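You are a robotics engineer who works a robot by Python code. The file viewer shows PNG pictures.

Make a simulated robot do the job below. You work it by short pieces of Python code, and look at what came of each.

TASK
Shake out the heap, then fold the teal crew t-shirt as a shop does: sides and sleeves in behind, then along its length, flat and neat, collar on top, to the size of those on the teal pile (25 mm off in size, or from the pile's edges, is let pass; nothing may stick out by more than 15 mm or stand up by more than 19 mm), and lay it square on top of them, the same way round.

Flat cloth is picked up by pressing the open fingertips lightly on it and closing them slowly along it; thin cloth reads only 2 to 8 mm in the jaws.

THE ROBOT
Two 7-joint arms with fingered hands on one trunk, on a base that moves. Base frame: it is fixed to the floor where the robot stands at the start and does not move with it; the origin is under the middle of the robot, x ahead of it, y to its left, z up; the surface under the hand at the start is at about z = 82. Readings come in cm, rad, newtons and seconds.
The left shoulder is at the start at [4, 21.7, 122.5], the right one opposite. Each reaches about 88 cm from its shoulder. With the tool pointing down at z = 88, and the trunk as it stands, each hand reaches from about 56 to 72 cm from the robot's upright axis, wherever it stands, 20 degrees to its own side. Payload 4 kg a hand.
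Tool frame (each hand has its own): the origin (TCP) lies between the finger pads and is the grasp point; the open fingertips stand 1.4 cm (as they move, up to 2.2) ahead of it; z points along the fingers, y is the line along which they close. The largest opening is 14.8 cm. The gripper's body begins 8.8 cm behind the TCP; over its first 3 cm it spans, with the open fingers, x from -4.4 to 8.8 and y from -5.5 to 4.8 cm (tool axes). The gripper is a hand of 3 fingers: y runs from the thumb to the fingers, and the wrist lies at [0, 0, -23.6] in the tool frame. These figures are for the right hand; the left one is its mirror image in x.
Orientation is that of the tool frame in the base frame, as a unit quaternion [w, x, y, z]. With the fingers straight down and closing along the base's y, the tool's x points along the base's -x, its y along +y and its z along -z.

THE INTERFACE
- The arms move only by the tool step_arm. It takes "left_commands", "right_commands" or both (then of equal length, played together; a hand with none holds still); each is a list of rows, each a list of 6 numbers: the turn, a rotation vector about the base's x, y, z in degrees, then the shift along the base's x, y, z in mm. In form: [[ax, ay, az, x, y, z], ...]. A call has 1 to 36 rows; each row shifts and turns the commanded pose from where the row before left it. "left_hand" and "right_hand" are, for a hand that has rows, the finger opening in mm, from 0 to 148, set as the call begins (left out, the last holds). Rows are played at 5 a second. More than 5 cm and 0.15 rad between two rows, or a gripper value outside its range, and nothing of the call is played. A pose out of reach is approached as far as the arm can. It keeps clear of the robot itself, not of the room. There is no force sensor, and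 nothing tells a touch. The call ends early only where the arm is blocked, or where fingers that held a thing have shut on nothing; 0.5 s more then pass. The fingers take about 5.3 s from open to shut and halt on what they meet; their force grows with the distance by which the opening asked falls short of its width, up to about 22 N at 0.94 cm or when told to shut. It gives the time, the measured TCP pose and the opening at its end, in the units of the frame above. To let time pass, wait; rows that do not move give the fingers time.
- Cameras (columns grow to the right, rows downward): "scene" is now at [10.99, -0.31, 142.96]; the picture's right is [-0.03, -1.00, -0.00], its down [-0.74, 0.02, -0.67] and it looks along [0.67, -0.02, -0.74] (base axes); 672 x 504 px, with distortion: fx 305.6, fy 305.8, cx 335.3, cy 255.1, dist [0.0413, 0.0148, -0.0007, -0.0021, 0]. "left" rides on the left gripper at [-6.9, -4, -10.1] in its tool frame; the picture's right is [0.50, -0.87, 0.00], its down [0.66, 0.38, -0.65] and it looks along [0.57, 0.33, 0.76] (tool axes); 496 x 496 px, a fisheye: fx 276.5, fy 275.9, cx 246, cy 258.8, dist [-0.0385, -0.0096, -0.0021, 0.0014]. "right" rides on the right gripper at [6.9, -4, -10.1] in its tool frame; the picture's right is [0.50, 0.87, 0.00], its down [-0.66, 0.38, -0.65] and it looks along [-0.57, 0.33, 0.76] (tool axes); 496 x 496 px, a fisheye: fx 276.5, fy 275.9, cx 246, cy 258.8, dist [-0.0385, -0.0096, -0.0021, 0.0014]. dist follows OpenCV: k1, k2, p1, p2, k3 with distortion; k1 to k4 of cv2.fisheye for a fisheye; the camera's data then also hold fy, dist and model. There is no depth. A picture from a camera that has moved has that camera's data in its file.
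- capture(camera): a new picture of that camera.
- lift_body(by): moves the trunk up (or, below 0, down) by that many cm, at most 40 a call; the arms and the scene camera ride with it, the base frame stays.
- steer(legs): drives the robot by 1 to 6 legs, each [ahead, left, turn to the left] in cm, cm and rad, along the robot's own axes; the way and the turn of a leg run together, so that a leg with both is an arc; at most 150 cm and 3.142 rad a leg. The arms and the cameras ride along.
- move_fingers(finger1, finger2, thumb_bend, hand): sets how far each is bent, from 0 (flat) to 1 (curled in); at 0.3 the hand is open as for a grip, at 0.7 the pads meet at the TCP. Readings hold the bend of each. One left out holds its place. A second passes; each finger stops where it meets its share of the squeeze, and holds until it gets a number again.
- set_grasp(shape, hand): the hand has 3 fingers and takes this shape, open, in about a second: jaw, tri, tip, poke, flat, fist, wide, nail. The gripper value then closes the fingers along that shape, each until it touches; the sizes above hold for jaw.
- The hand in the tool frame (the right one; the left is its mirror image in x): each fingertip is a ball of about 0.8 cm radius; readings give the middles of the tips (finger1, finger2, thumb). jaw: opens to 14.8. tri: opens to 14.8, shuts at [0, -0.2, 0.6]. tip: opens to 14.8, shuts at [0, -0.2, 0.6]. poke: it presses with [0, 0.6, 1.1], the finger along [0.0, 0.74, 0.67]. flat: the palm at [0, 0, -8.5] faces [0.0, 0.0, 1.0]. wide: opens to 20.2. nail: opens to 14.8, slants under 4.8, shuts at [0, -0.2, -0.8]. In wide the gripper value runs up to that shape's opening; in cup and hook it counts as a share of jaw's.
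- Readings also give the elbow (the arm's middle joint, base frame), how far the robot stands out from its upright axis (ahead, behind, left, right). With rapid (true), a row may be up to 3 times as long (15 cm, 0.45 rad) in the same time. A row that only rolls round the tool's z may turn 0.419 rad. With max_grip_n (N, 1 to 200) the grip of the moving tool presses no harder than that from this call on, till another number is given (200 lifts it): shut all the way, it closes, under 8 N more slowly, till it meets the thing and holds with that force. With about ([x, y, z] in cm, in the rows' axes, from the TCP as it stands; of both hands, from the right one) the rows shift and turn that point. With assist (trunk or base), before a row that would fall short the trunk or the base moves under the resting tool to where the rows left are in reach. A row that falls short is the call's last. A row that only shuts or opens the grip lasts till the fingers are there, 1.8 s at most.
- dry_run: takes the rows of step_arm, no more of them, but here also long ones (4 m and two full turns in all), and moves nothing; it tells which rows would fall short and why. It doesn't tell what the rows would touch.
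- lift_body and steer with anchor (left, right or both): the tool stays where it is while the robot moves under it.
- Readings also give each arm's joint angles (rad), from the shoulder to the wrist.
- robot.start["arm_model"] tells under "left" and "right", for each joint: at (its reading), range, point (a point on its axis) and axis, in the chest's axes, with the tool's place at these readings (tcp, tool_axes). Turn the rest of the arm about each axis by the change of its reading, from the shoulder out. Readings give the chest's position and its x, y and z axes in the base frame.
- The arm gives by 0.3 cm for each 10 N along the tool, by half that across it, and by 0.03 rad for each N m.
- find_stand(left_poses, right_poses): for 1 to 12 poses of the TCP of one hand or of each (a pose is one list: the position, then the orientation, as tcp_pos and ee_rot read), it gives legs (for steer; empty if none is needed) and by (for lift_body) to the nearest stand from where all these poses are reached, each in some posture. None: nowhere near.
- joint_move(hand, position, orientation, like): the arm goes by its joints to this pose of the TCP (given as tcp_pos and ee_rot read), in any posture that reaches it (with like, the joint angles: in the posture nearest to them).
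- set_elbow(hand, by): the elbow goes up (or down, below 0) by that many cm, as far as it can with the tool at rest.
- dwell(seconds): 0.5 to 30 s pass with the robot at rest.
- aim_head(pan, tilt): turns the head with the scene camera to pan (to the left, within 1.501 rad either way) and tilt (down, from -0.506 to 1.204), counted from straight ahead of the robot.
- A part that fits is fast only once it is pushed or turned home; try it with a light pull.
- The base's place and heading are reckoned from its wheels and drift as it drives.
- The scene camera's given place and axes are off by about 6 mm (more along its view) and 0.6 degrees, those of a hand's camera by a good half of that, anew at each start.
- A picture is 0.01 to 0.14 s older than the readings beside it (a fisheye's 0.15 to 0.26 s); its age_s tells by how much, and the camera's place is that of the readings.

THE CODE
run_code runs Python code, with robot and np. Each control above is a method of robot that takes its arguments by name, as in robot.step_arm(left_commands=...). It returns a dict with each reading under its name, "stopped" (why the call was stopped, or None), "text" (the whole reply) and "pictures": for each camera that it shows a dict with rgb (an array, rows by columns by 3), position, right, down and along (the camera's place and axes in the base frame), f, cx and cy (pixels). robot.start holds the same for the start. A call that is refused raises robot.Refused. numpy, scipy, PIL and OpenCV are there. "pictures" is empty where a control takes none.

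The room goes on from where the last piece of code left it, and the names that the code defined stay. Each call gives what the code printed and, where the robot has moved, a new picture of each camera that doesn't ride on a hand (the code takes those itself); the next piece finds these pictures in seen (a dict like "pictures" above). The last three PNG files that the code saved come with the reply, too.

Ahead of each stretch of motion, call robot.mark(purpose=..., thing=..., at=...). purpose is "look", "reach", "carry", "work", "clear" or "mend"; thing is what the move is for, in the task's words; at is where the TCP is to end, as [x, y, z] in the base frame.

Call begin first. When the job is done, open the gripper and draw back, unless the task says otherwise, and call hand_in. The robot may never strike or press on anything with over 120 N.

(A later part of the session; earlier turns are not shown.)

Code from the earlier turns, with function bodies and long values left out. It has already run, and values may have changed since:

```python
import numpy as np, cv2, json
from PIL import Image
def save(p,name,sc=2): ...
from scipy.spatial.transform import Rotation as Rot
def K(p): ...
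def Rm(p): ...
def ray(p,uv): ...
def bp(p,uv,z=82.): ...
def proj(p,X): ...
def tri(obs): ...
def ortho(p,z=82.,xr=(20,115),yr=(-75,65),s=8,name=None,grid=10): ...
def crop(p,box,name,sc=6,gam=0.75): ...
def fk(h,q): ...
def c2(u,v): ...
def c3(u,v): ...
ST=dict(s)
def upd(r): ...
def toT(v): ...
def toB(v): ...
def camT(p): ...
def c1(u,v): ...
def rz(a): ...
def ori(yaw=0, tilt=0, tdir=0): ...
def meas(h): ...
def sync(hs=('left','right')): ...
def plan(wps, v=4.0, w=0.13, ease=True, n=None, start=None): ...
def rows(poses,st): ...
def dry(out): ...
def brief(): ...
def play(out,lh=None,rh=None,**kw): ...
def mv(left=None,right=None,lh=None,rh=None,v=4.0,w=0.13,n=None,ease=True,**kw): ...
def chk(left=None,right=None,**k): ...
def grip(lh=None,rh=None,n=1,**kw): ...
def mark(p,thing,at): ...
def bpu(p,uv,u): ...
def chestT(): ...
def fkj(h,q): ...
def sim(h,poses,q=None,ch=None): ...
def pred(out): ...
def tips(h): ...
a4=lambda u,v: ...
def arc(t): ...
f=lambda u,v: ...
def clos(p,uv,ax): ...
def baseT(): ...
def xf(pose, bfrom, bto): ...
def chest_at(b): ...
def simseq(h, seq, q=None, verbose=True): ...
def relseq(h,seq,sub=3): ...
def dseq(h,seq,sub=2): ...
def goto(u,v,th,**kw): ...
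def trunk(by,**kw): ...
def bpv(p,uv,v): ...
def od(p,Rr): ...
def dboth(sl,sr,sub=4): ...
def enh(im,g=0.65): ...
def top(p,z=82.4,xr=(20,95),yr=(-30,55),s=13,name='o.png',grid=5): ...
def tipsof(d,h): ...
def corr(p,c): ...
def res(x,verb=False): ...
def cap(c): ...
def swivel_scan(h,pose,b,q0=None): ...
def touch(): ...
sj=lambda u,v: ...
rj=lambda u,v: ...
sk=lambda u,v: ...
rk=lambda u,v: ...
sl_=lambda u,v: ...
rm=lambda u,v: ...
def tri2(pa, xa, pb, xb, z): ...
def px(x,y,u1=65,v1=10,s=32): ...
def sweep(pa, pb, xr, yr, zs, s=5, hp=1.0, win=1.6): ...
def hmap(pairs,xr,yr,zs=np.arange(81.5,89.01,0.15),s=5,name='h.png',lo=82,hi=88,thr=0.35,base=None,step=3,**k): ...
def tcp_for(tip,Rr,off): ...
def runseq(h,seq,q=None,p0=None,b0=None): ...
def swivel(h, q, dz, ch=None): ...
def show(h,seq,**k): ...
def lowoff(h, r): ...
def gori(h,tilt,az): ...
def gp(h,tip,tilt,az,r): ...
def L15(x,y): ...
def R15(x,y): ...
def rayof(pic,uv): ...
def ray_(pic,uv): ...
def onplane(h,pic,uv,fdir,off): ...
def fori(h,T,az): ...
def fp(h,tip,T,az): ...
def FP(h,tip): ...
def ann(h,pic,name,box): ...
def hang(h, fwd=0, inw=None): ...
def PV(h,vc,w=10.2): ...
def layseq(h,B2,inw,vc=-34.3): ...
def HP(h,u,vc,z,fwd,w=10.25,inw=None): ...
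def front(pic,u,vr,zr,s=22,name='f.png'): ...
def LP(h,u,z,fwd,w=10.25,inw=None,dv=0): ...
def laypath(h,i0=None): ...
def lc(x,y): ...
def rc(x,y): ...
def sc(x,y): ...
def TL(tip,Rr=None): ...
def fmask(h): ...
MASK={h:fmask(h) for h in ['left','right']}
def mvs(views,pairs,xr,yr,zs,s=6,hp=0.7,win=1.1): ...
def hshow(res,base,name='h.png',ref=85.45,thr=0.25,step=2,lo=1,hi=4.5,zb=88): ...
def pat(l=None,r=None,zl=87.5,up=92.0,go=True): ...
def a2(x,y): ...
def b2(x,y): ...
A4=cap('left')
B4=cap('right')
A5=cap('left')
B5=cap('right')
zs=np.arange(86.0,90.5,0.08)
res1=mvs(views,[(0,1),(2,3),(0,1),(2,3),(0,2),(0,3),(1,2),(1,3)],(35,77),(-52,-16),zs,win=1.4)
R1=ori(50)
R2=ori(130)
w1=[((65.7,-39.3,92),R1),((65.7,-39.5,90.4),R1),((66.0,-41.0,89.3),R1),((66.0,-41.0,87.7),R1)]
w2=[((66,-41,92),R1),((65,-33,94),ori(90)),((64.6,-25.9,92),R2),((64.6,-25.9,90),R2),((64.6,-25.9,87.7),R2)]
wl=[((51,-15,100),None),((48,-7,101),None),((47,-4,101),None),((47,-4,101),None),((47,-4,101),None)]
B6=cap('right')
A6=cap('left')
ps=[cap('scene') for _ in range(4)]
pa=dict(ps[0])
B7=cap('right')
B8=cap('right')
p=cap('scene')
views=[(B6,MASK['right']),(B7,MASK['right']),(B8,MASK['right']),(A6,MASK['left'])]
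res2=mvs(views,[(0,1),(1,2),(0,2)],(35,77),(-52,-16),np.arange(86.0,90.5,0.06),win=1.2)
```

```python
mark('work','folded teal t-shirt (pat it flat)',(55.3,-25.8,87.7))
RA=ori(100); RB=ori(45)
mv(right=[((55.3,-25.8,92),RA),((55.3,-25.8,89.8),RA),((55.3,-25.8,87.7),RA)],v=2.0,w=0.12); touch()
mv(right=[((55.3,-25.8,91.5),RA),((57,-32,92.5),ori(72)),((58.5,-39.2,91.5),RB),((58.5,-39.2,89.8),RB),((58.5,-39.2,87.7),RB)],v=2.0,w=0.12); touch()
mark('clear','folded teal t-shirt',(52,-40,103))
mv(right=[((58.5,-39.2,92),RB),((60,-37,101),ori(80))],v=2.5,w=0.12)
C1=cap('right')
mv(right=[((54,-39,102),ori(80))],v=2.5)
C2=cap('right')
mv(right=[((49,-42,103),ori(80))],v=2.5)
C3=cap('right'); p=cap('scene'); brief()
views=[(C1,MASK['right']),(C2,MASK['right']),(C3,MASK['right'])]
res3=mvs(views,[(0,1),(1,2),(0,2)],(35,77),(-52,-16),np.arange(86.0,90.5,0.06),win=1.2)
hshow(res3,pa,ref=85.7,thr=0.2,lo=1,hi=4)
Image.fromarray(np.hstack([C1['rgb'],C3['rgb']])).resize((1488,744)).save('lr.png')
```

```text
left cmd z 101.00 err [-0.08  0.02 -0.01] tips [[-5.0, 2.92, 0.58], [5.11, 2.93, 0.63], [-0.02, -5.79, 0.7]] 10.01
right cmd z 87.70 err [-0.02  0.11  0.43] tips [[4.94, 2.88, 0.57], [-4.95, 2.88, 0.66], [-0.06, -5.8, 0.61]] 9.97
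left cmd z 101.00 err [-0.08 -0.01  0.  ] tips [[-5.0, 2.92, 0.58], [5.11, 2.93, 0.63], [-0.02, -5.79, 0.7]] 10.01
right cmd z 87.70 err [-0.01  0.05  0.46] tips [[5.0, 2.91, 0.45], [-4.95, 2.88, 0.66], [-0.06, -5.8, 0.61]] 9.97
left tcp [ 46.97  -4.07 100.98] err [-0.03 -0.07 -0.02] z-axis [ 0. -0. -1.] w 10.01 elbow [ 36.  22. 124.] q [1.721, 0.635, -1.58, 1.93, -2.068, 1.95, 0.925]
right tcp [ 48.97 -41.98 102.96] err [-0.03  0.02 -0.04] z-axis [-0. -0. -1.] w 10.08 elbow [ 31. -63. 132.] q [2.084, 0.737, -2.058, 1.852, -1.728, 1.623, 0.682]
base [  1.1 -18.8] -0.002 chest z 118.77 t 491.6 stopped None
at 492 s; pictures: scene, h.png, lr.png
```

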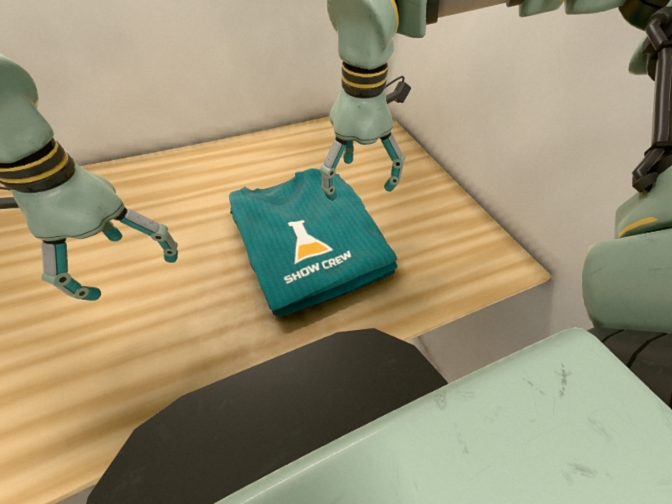

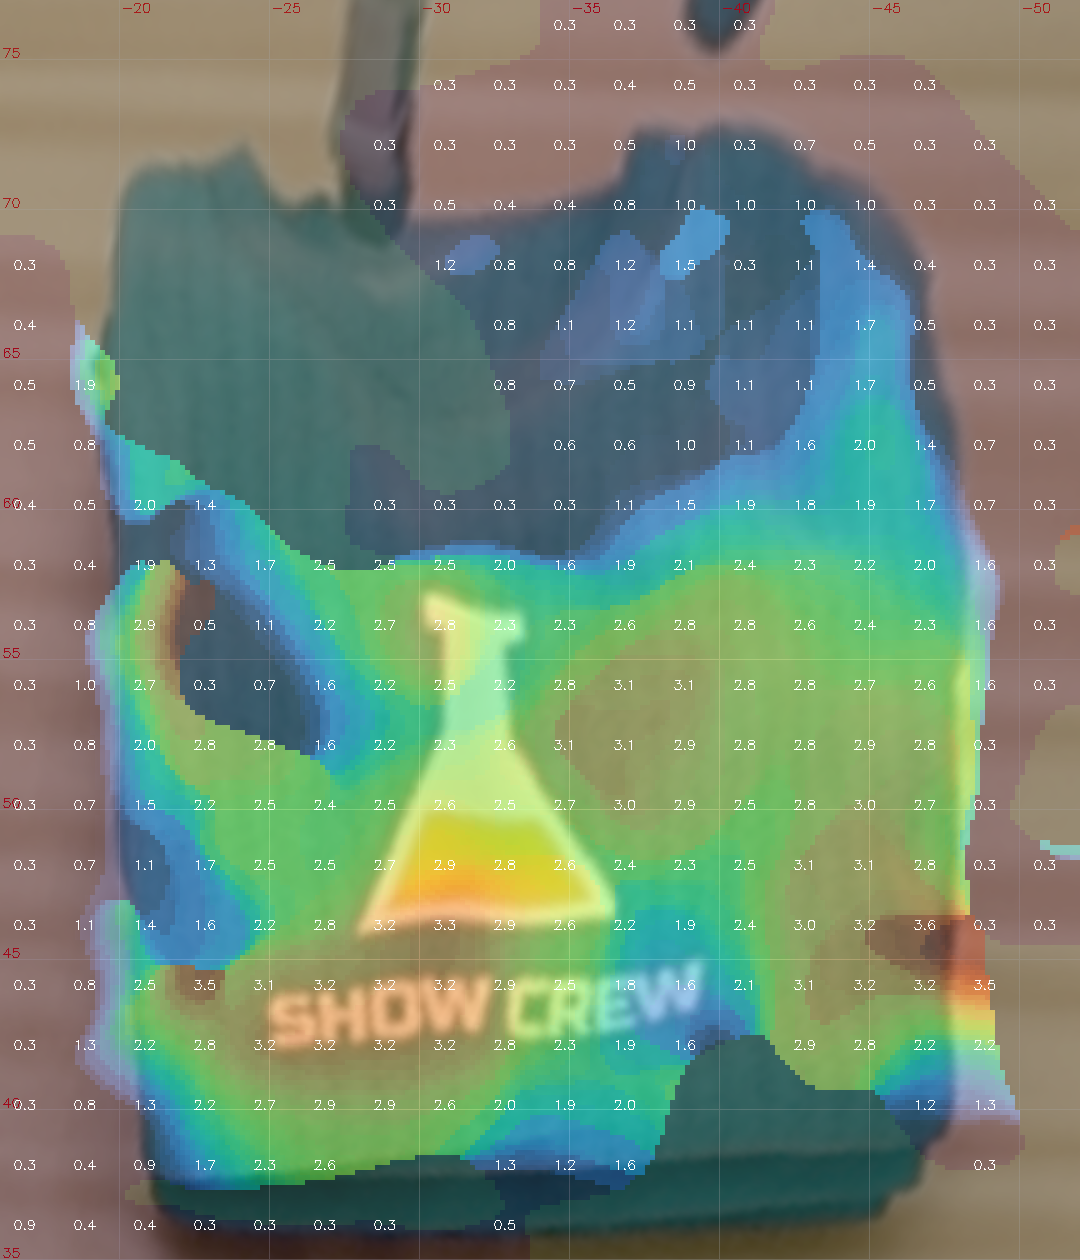

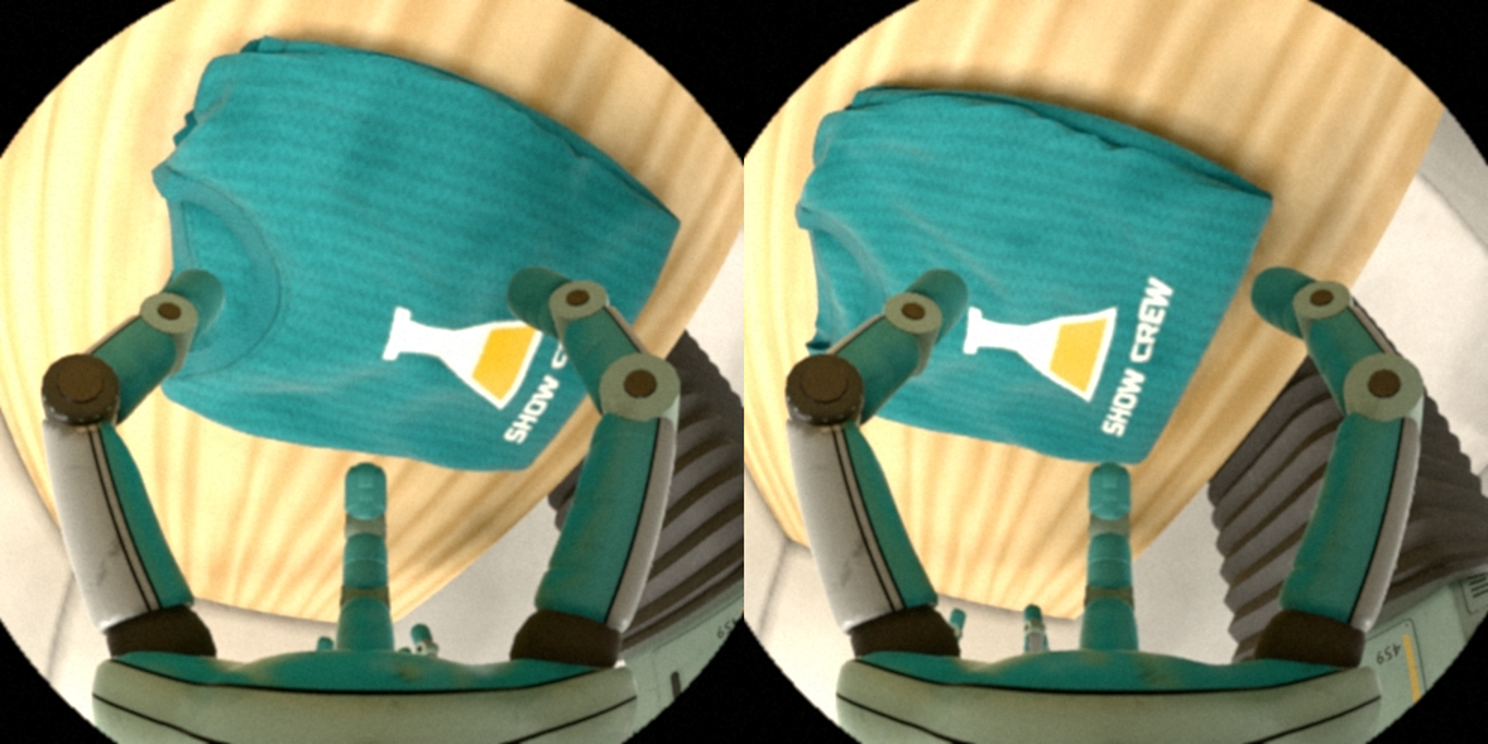

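```python
from scipy.optimize import least_squares
def orth(p,m,z,xr,yr,s):
    us=np.arange(xr[1],xr[0],-1/s); vs=np.arange(yr[1],yr[0],-1/s); U,V=np.meshgrid(us,vs,indexing='ij')
    uv=proj(p,np.c_[U.ravel(),V.ravel(),np.full(U.size,z)]).reshape(*U.shape,2).astype(np.float32)
    g=np.log(p['rgb'][...,1].astype(np.float32)+8); t=(p['rgb'][...,0].astype(np.float32)>0.9*p['rgb'][...,1]).astype(np.float32)
    f=lambda x,sg:cv2.GaussianBlur(x,(0,0),sg); im=cv2.remap(g,uv[...,0],uv[...,1],cv2.INTER_CUBIC)
    return f(im,0.1*s),cv2.remap(m,uv[...,0],uv[...,1],cv2.INTER_LINEAR),cv2.remap(t,uv[...,0],uv[...,1],cv2.INTER_LINEAR),us,vs
def peak(r):
    i=np.unravel_index(r.argmax(),r.shape); o=[]
    for a in range(2):
        if r.shape[a]==1: o.append(0.); continue
        if i[a] in (0,r.shape[a]-1): return None
        g=np.take(r,i[1-a],1-a)[i[a]-1:i[a]+2]; o.append(i[a]+0.5*(g[0]-g[2])/(g[0]-2*g[1]+g[2]))
    return o,r.max()
def matches(pa_,pb_,ma,mb,s=8):
    f=lambda x,sg:cv2.GaussianBlur(x,(0,0),sg); out={'c':[],'t':[]}
    for kind,z,xr,yr,hp in (('c',88.0,(37,74),(-49,-19),0.6),('t',82.25,(27,95),(-72,-5),2.0)):
        a,Ma,Ta,us,vs=orth(pa_,ma,z,xr,yr,s); b,Mb,Tb,_,_=orth(pb_,mb,z,xr,yr,s); a=a-f(a,hp*s); b=b-f(b,hp*s)
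        w=int((1.5 if kind=='c' else 3)*s); d=int(0.7*s); dv=d if kind=='c' else 0
        for i in range(w+d+8,len(us)-w-d-8,int(1.5*s) if kind=='c' else 2*s):
            for j in range(w+d+8,len(vs)-w-d-8,int(1.5*s) if kind=='c' else 3*s):
                e=8 if kind=='t' else 3; sl=(slice(i-w-e,i+w+e),slice(j-w-e,j+w+e))
                if Ma[sl].min()<.99 or Mb[sl].min()<.99: continue
                if kind=='t' and min(Ta[sl].min(),Tb[sl].min())<.9: continue
                r=peak(cv2.matchTemplate(b[i-w-d:i+w+d,j-w-dv:j+w+dv],a[i-w:i+w,j-w:j+w],cv2.TM_CCOEFF_NORMED))
                if r is None or r[1]<(0.5 if kind=='c' else 0.8): continue
                X=np.array([us[i],vs[j],z]); Y=X-np.array([(r[0][0]-d)/s,(r[0][1]-dv)/s,0])
                out[kind].append((X-pa_['position'],Y-pb_['position']))
    return {k:np.array(v) for k,v in out.items()}
def refine(V,mask):
    n=len(V); M={(a,b):matches(V[a],V[b],mask,mask) for a in range(n) for b in range(a+1,n)}
    print({k:(len(m['c']),len(m['t'])) for k,m in M.items()})
    def fun(x):
        x=x.reshape(n,6); R_=[Rot.from_rotvec(r[:3]).as_matrix() for r in x]; O=[np.array(v['position'])+r[3:] for v,r in zip(V,x)]; res=[x[:,:3].ravel()/0.006,x[:,3:].ravel()/0.08]
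        for (a,b),m in M.items():
            if len(m['c']):
                da=m['c'][:,0]@R_[a].T; db=m['c'][:,1]@R_[b].T; t=O[b]-O[a]; nn=np.cross(t,da); nn/=np.linalg.norm(nn,axis=1)[:,None]; res.append((nn*db).sum(1)/0.03)
            if len(m['t']):
                da=m['t'][:,0]@R_[a].T; db=m['t'][:,1]@R_[b].T
                res.append(((O[a][0]+da[:,0]*(82.25-O[a][2])/da[:,2])-(O[b][0]+db[:,0]*(82.25-O[b][2])/db[:,2]))/0.04)
        return np.concatenate(res)
    sol=least_squares(fun,np.zeros(6*n),loss='soft_l1',x_scale=np.tile([.01]*3+[.1]*3,n)); x=sol.x.reshape(n,6); print(x.round(4),np.median(abs(fun(0*sol.x))),np.median(abs(sol.fun)))
    out=[]
    for v,r in zip(V,x):
        q=dict(v); R_=Rot.from_rotvec(r[:3]).as_matrix(); q['position']=np.array(v['position'])+r[3:]
        for k_ in ('right','down','along'): q[k_]=R_@np.array(v[k_])
        out.append(q)
    return out
C3b=cap('right')
V=refine([C1,C2,C3b],MASK['right'])
res3=mvs([(v,MASK['right']) for v in V],[(0,1),(1,2),(0,2)],(35,77),(-52,-16),np.arange(86.0,90.5,0.06),win=1.2)
hshow(res3,pa,ref=85.7,thr=0.2,lo=1,hi=4)
```

```text
{(0, 1): (165, 0), (0, 2): (116, 0), (1, 2): (169, 0)}
[[ 1.200e-03 -1.400e-03 -2.080e-02 -4.590e-02 -6.730e-02 -3.128e-01]
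 [ 1.100e-03 -2.000e-03  4.800e-03  1.170e-01  9.580e-02  2.330e-02]
 [-2.000e-04 -1.100e-03  4.200e-03 -2.780e-02 -1.000e-02  7.600e-02]] 2.027059905783685 0.3744893675618292
at 492 s; pictures: h.png
```

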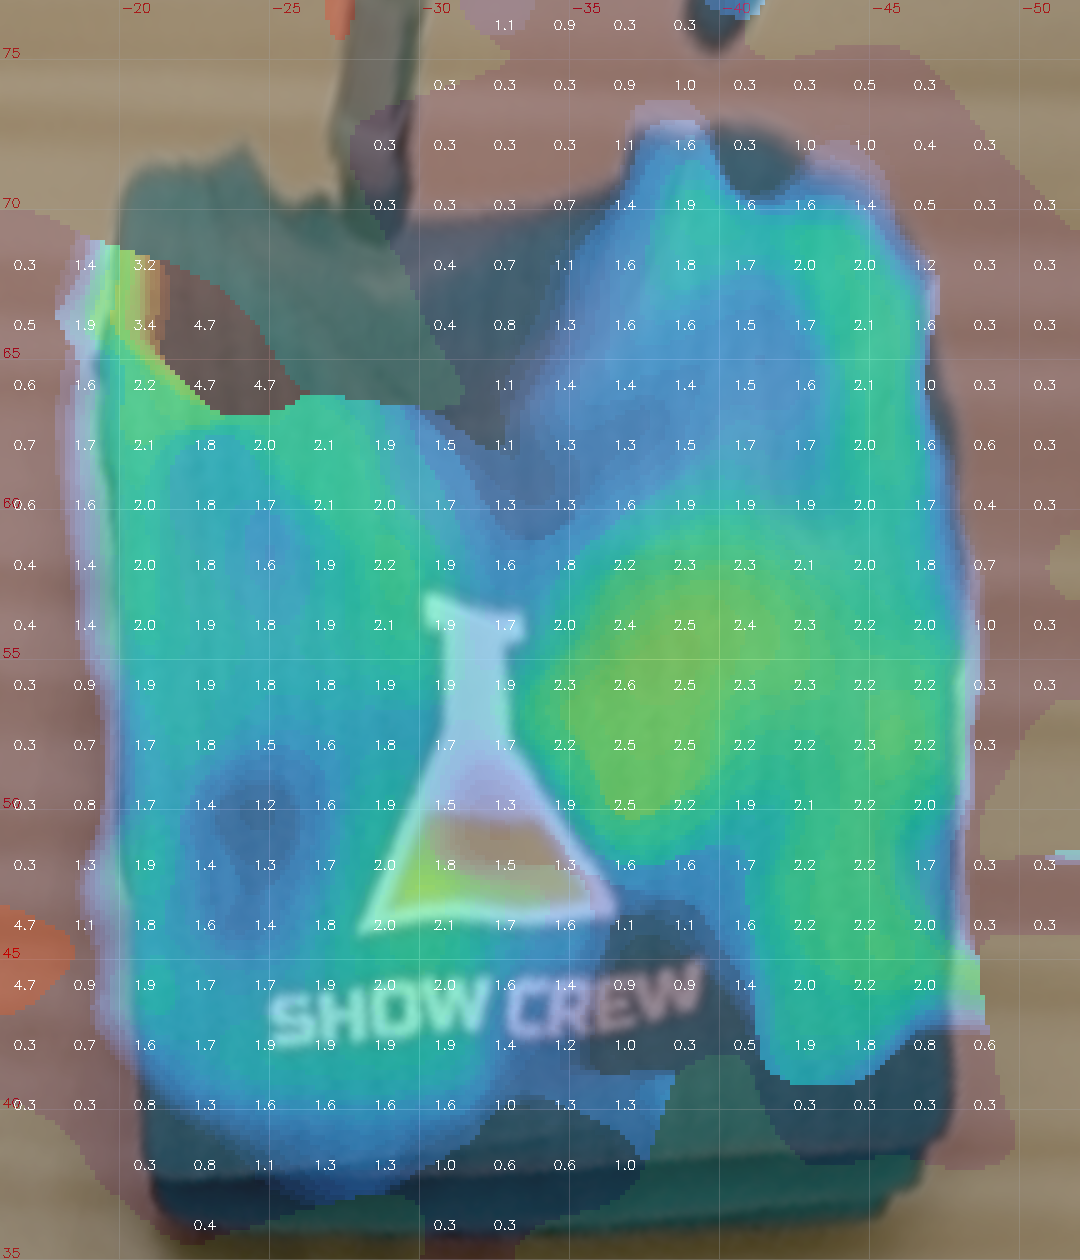

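```python
A7=cap('left'); ps=[cap('scene') for _ in range(6)]; pa=dict(ps[0]); pa['rgb']=np.mean([x['rgb'] for x in ps],0).astype(np.uint8)
def yellow(p):
    r=p['rgb'].astype(float); X=np.array([[48,-32,88.]]); c=proj(p,X)[0]; yy,xx=np.mgrid[:r.shape[0],:r.shape[1]]
    w=np.clip((r[...,0]-r[...,2]-40)/60,0,1)*((xx-c[0])**2+(yy-c[1])**2<36**2)*(r[...,0]>150)
    n,lab=cv2.connectedComponents((w>0.05).astype(np.uint8)); k=lab[int(c[1]),int(c[0])]; w=w*(lab==k); return (xx*w).sum()/w.sum(),(yy*w).sum()/w.sum()
obs=[(q,yellow(q)) for q in (pa,A7,C3b)]
print('yellow',[ (tri([obs[a],obs[b]])[0].round(2),tri([obs[a],obs[b]])[1]) for a,b in ((0,1),(0,2),(1,2))])
H,C,us,vs=res3; print('map at yellow',H[np.argmin(abs(us-48)),np.argmin(abs(vs+32))])
views=[(pa,None),(C3b,MASK['right']),(A7,MASK['left'])]
res4=mvs(views,[(0,1),(0,2),(1,2)],(35,77),(-52,-16),np.arange(86.6,89.6,0.06),win=1.5,hp=1.0)
hshow(res4,pa,ref=85.7,thr=0.15,lo=1,hi=4)
top(pa,z=87.3,xr=(30,80),yr=(-60,-10),s=19,name='o.png')
```

```text
yellow [(array([ 47.78, -31.97,  88.27]), [0.18, 0.18]), (array([ 48.12, -32.13,  88.05]), [0.03, 0.03]), (array([ 47.87, -32.11,  87.99]), [0.22, 0.22])]
map at yellow 87.26000000000005
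at 492 s; pictures: h.png, o.png
```

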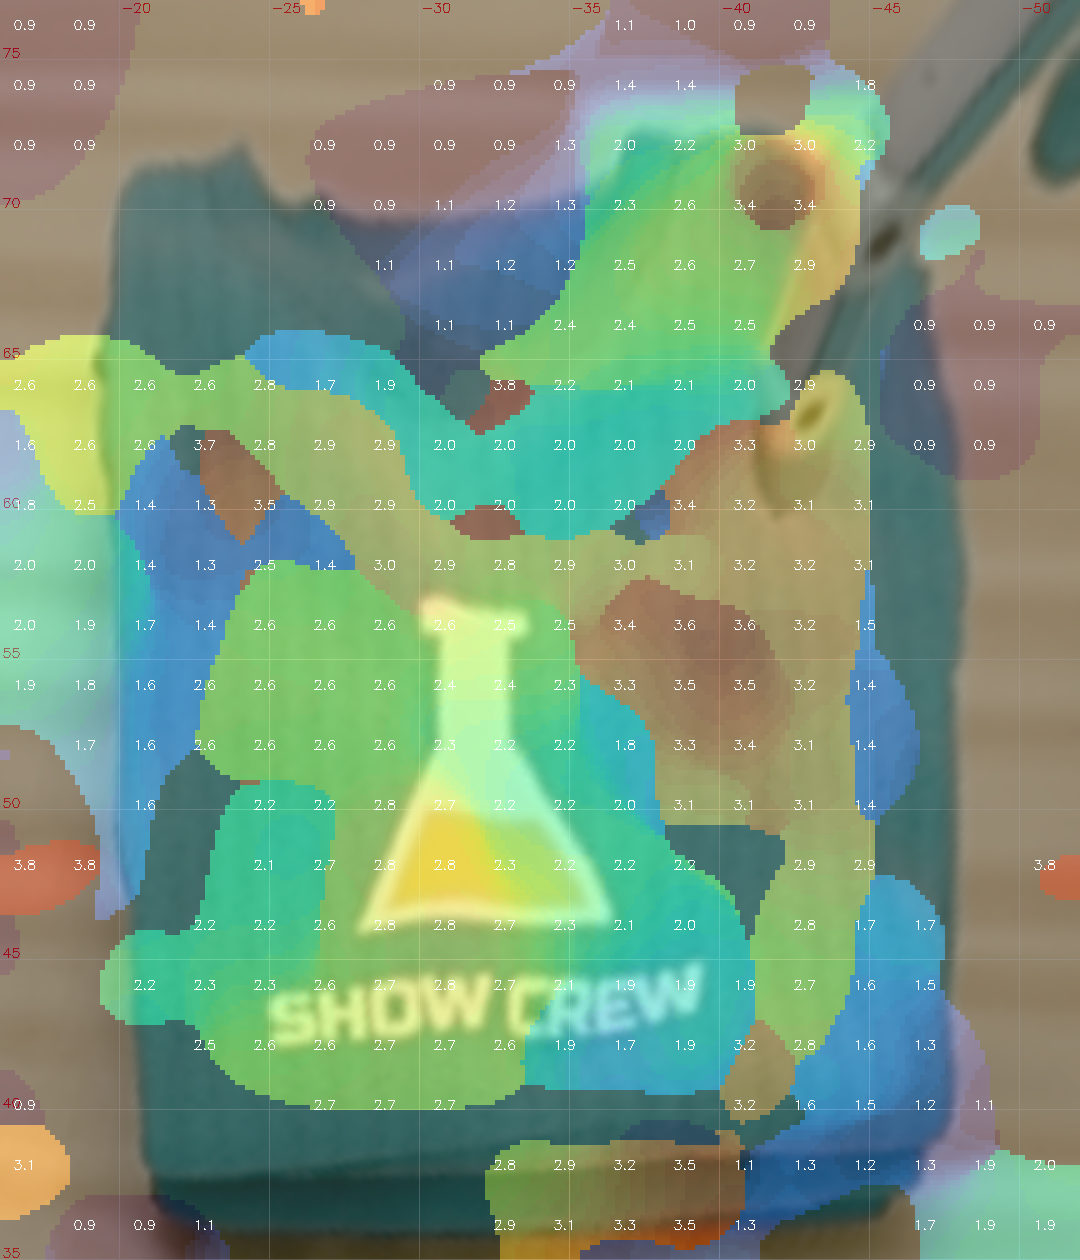

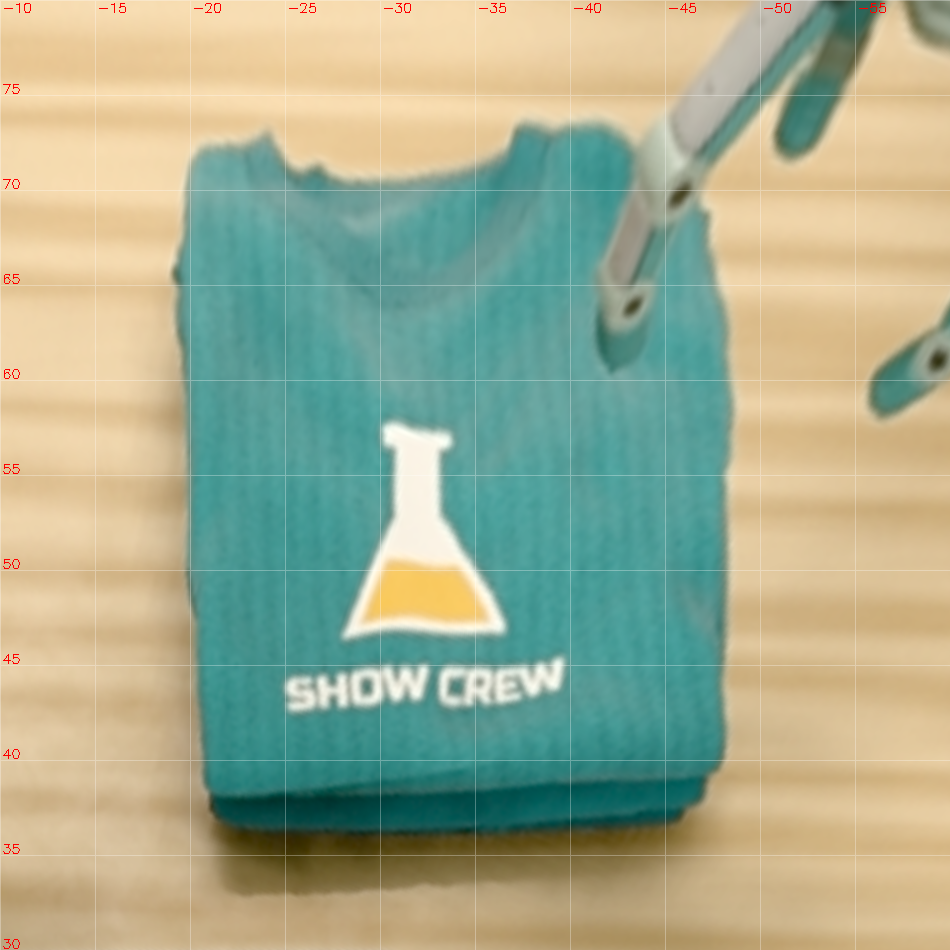

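```python
mark('work','folded teal t-shirt (pat it flat)',(54,-38.3,87.7))
RA=ori(75)
mv(right=[((54,-38.3,92),RA),((54,-38.3,89.8),RA),((54,-38.3,87.7),RA)],rh=52,v=1.6,w=0.1); touch()
mark('clear','folded teal t-shirt',(50,-42,103))
mv(right=[((54,-38.3,92),RA),((57,-39,101),ori(80))],v=2.0,w=0.1)
```

```text
left cmd z 101.00 err [-0.09 -0.   -0.01] tips [[-5.0, 2.92, 0.58], [5.11, 2.93, 0.63], [-0.02, -5.79, 0.7]] 10.01
right cmd z 87.70 err [0.02 0.2  0.49] tips [[2.91, 1.65, 0.51], [-2.84, 1.77, 0.5], [-0.04, -3.39, 0.58]] 5.28
at 498 s; pictures: scene
```

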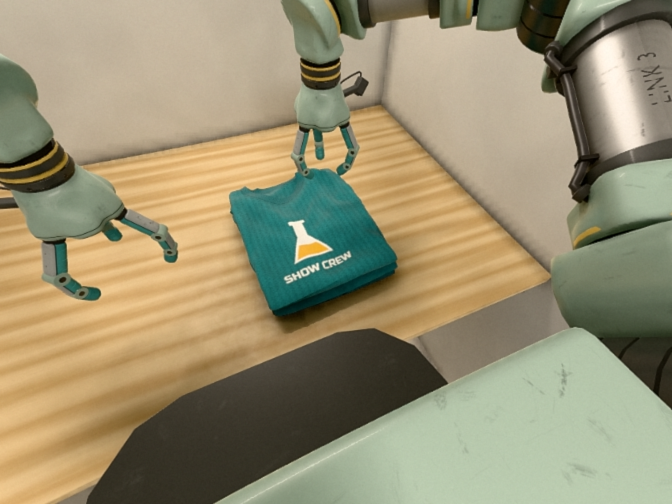

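```python
D1=cap('right')
mv(right=[((49,-42,103),ori(80))],rh=100,v=2.0)
print(ST['right_fingertips'])
```

```text
[[4.96, 2.88, 0.54], [-5.08, 2.98, 0.6], [0.0, -5.81, 0.5]]
at 500 s; pictures: scene
```

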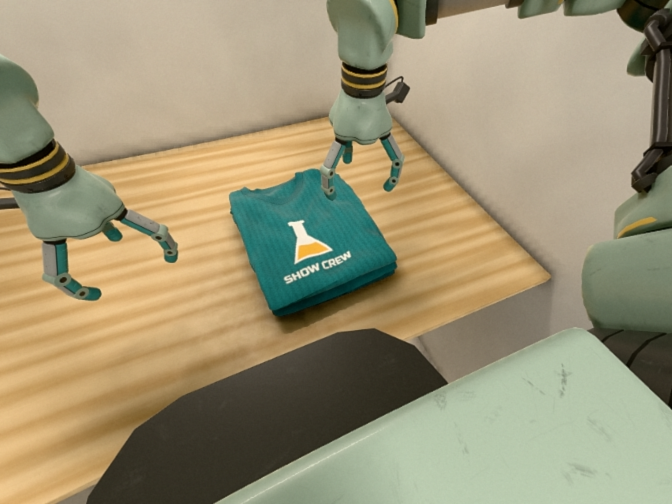

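```python
D2=cap('right'); A8=cap('left'); ps=[cap('scene') for _ in range(6)]; pb=dict(ps[0]); pb['rgb']=np.mean([x['rgb'] for x in ps],0).astype(np.uint8)
views=[(pb,None),(D2,MASK['right']),(A8,MASK['left'])]
res5=mvs(views,[(0,1),(0,2),(1,2)],(35,77),(-52,-16),np.arange(86.6,89.6,0.06),win=1.5,hp=1.0)
hshow(res5,pb,'h2.png',ref=85.7,thr=0.15,lo=1,hi=4)
m1=MASK['right'].copy(); cv2.rectangle(m1,(60,170),(215,330),0,-1); cv2.rectangle(m1,(280,170),(440,330),0,-1); cv2.rectangle(m1,(215,260),(275,330),0,-1)
V=refine([D1,D2],m1)
res6=mvs([(V[0],m1),(V[1],MASK['right'])],[(0,1)],(35,77),(-52,-16),np.arange(85.5,90.5,0.06),win=1.2)
obs=[(q,yellow(q)) for q in (pb,A8,D2)]; print([tri([obs[a],obs[b]])[0].round(2) for a,b in ((0,1),(0,2),(1,2))])
hshow(res6,pb,'h.png',ref=85.7,thr=0.2,lo=1,hi=4)
```

```text
{(0, 1): (54, 0)}
[[-0.0023  0.0053  0.0011  0.0048 -0.0099  0.0041]
 [ 0.0024 -0.0047 -0.0006 -0.0048  0.0099 -0.0041]] 1.5469255246623201 0.2863124396294224
[array([ 47.79, -31.97,  88.25]), array([ 48.  , -32.17,  88.08]), array([ 47.78, -32.17,  87.94])]
at 500 s; pictures: h2.png, h.png
```

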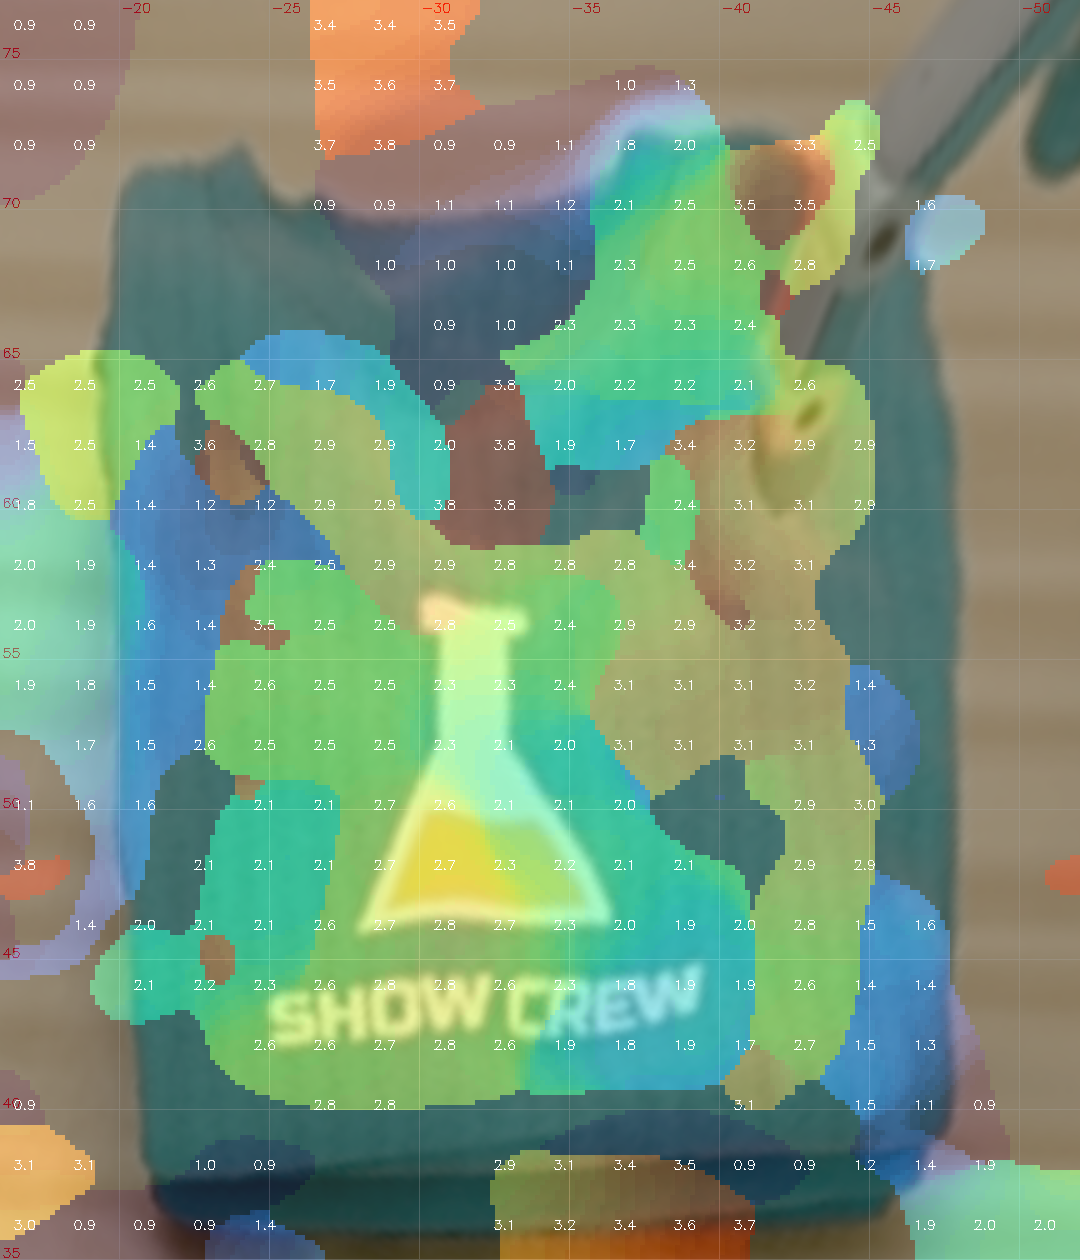

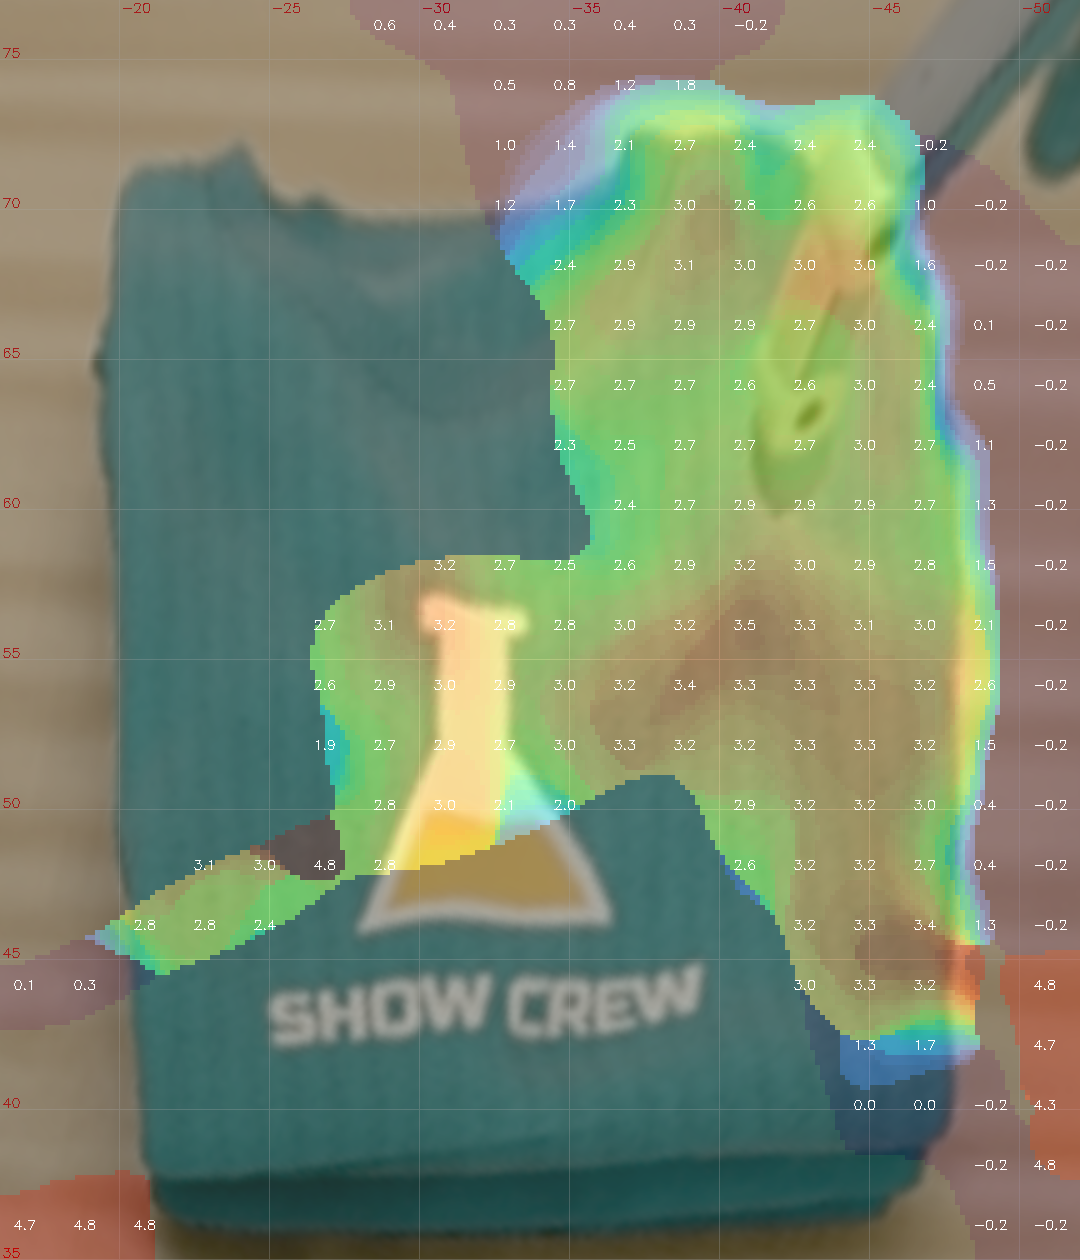

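```python
def outl(pic,z,name=None):
    im=np.array(top(pic,z=z,xr=(32,78),yr=(-54,-14),s=15,name=None))
    P=np.array([(37.4,-21.2),(69.4,-19.5),(72.9,-25.9),(71.5,-33),(73.7,-40.2),(71.1,-46.6),(38.6,-48.1)])
    cv2.polylines(im,[np.c_[(-14-P[:,1])*15,(78-P[:,0])*15].astype(np.int32)],True,(255,0,0),1); return im
Image.fromarray(np.vstack([np.hstack([outl(pb,87.5),outl(D2,87.5)]),np.hstack([outl(B6,87.5),outl(C1,87.5)])])).save('o.png')
```

```text
at 500 s; pictures: o.png
```

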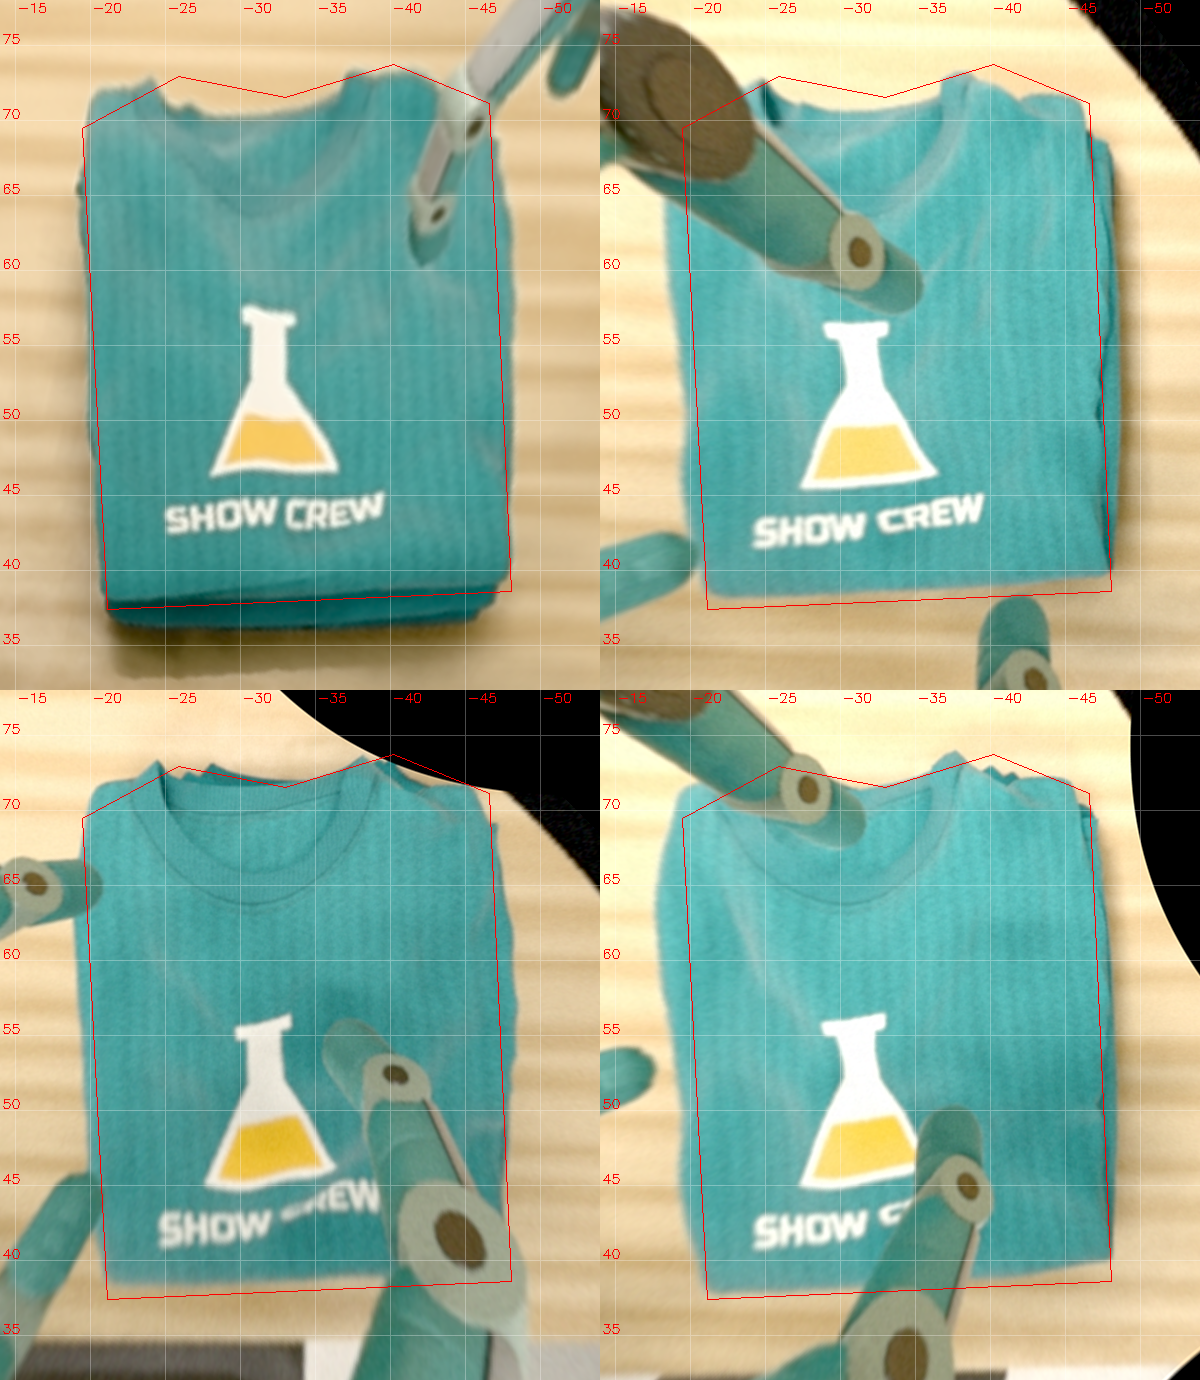

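```python
mark('clear','folded teal t-shirt',(27,-42,103))
b=baseT(); goto(b[0]-22,b[1],b[2])
brief()
p=cap('scene'); crop(p,(190,110,370,260),'c.png',6.5,0.7)
```

```text
left tcp [ 25.19  -4.04 100.92] err [0. 0. 0.] z-axis [-0. -0. -1.] w 10.01 elbow [ 14.  22. 124.] q [1.721, 0.635, -1.581, 1.93, -2.07, 1.95, 0.925]
right tcp [ 27.08 -41.89 102.88] err [0. 0. 0.] z-axis [-0. -0. -1.] w 9.97 elbow [  9. -63. 132.] q [2.077, 0.737, -2.049, 1.852, -1.733, 1.625, 0.677]
base [-20.2 -18.8] -0.001 chest z 118.84 t 502.2 stopped None
at 502 s; pictures: scene, c.png
```

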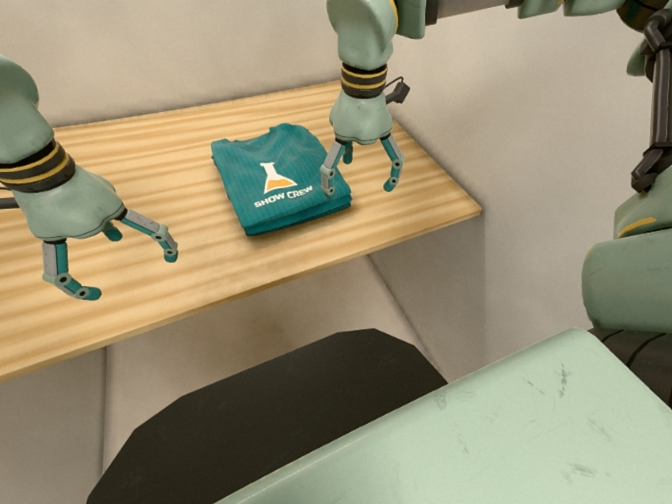

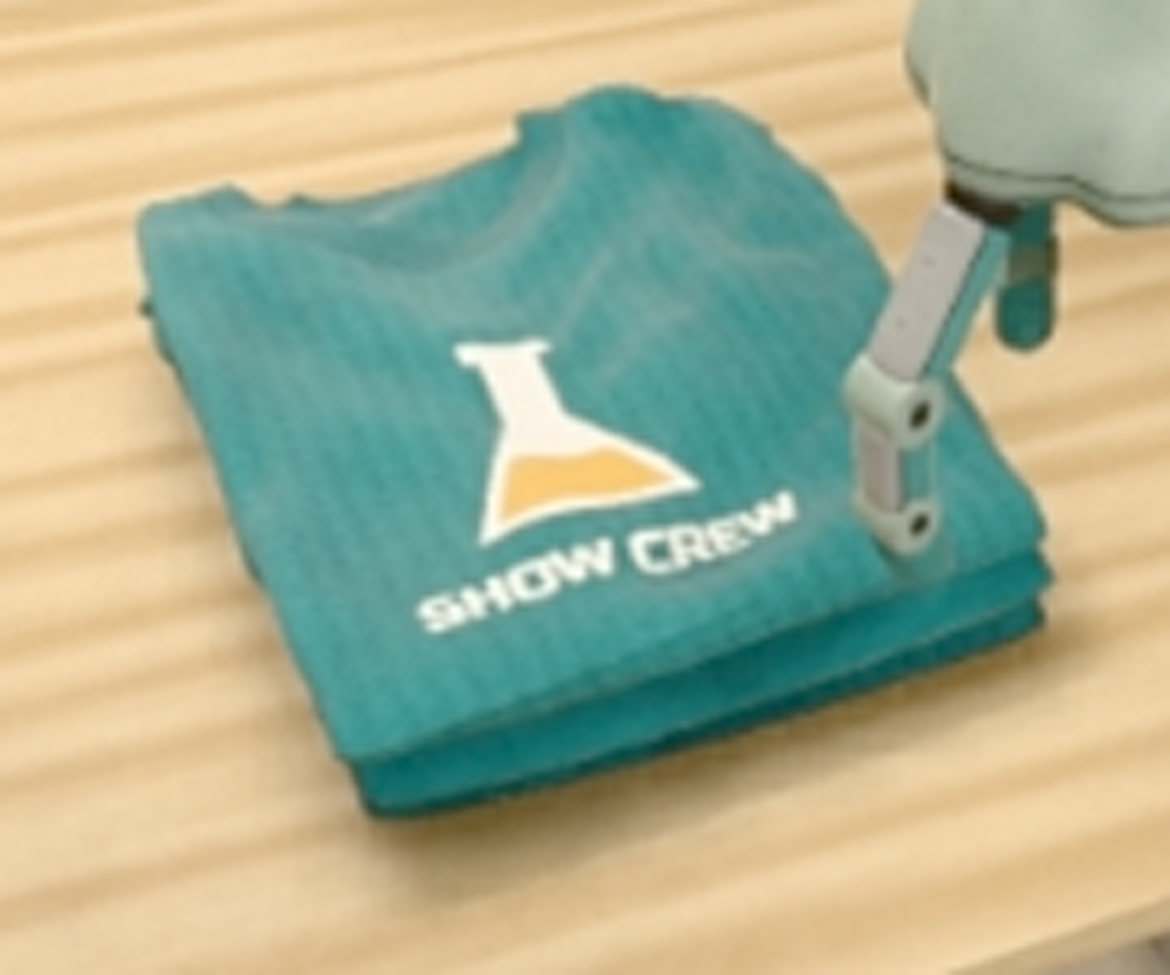

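```python
ps=[cap('scene') for _ in range(6)]; pc=dict(ps[0]); pc['rgb']=np.mean([x['rgb'] for x in ps],0).astype(np.uint8)
X,e=tri([(pb,yellow(pb)),(pc,yellow(pc))]); print('yellow',X.round(2),e)
def c1(x,y): return (220+(x+.5)/10-.5,155+(y+.5)/10-.5)
def c2(x,y): return (190+(x+.5)/6.5-.5,110+(y+.5)/6.5-.5)
for nm,a,b in [('R shoulder rise',(925,135),(612,86)),('R collar peak',(762,178),(520,116)),('L collar peak',(252,320),(228,187)),('L shoulder',(108,385),(140,213))]:
    Y,e=tri([(pb,c1(*a)),(pc,c2(*b))]); print(nm,Y.round(1),e,'over the logo by',round(Y[2]-X[2],1))
```

```text
yellow [ 47.67 -31.87  88.66] [0.11, 0.11]
R shoulder rise [ 70.8 -40.9  89.4] [0.19, 0.19] over the logo by 0.8
R collar peak [ 72.8 -37.1  87.8] [0.24, 0.24] over the logo by -0.9
L collar peak [ 73.7 -24.   86.7] [0.19, 0.19] over the logo by -2.0
L shoulder [ 71.5 -20.3  87.7] [0.23, 0.23] over the logo by -1.0
at 502 s; pictures: none, as the robot has not moved
```

Request:
hand_in()

```text
Handed in.
```

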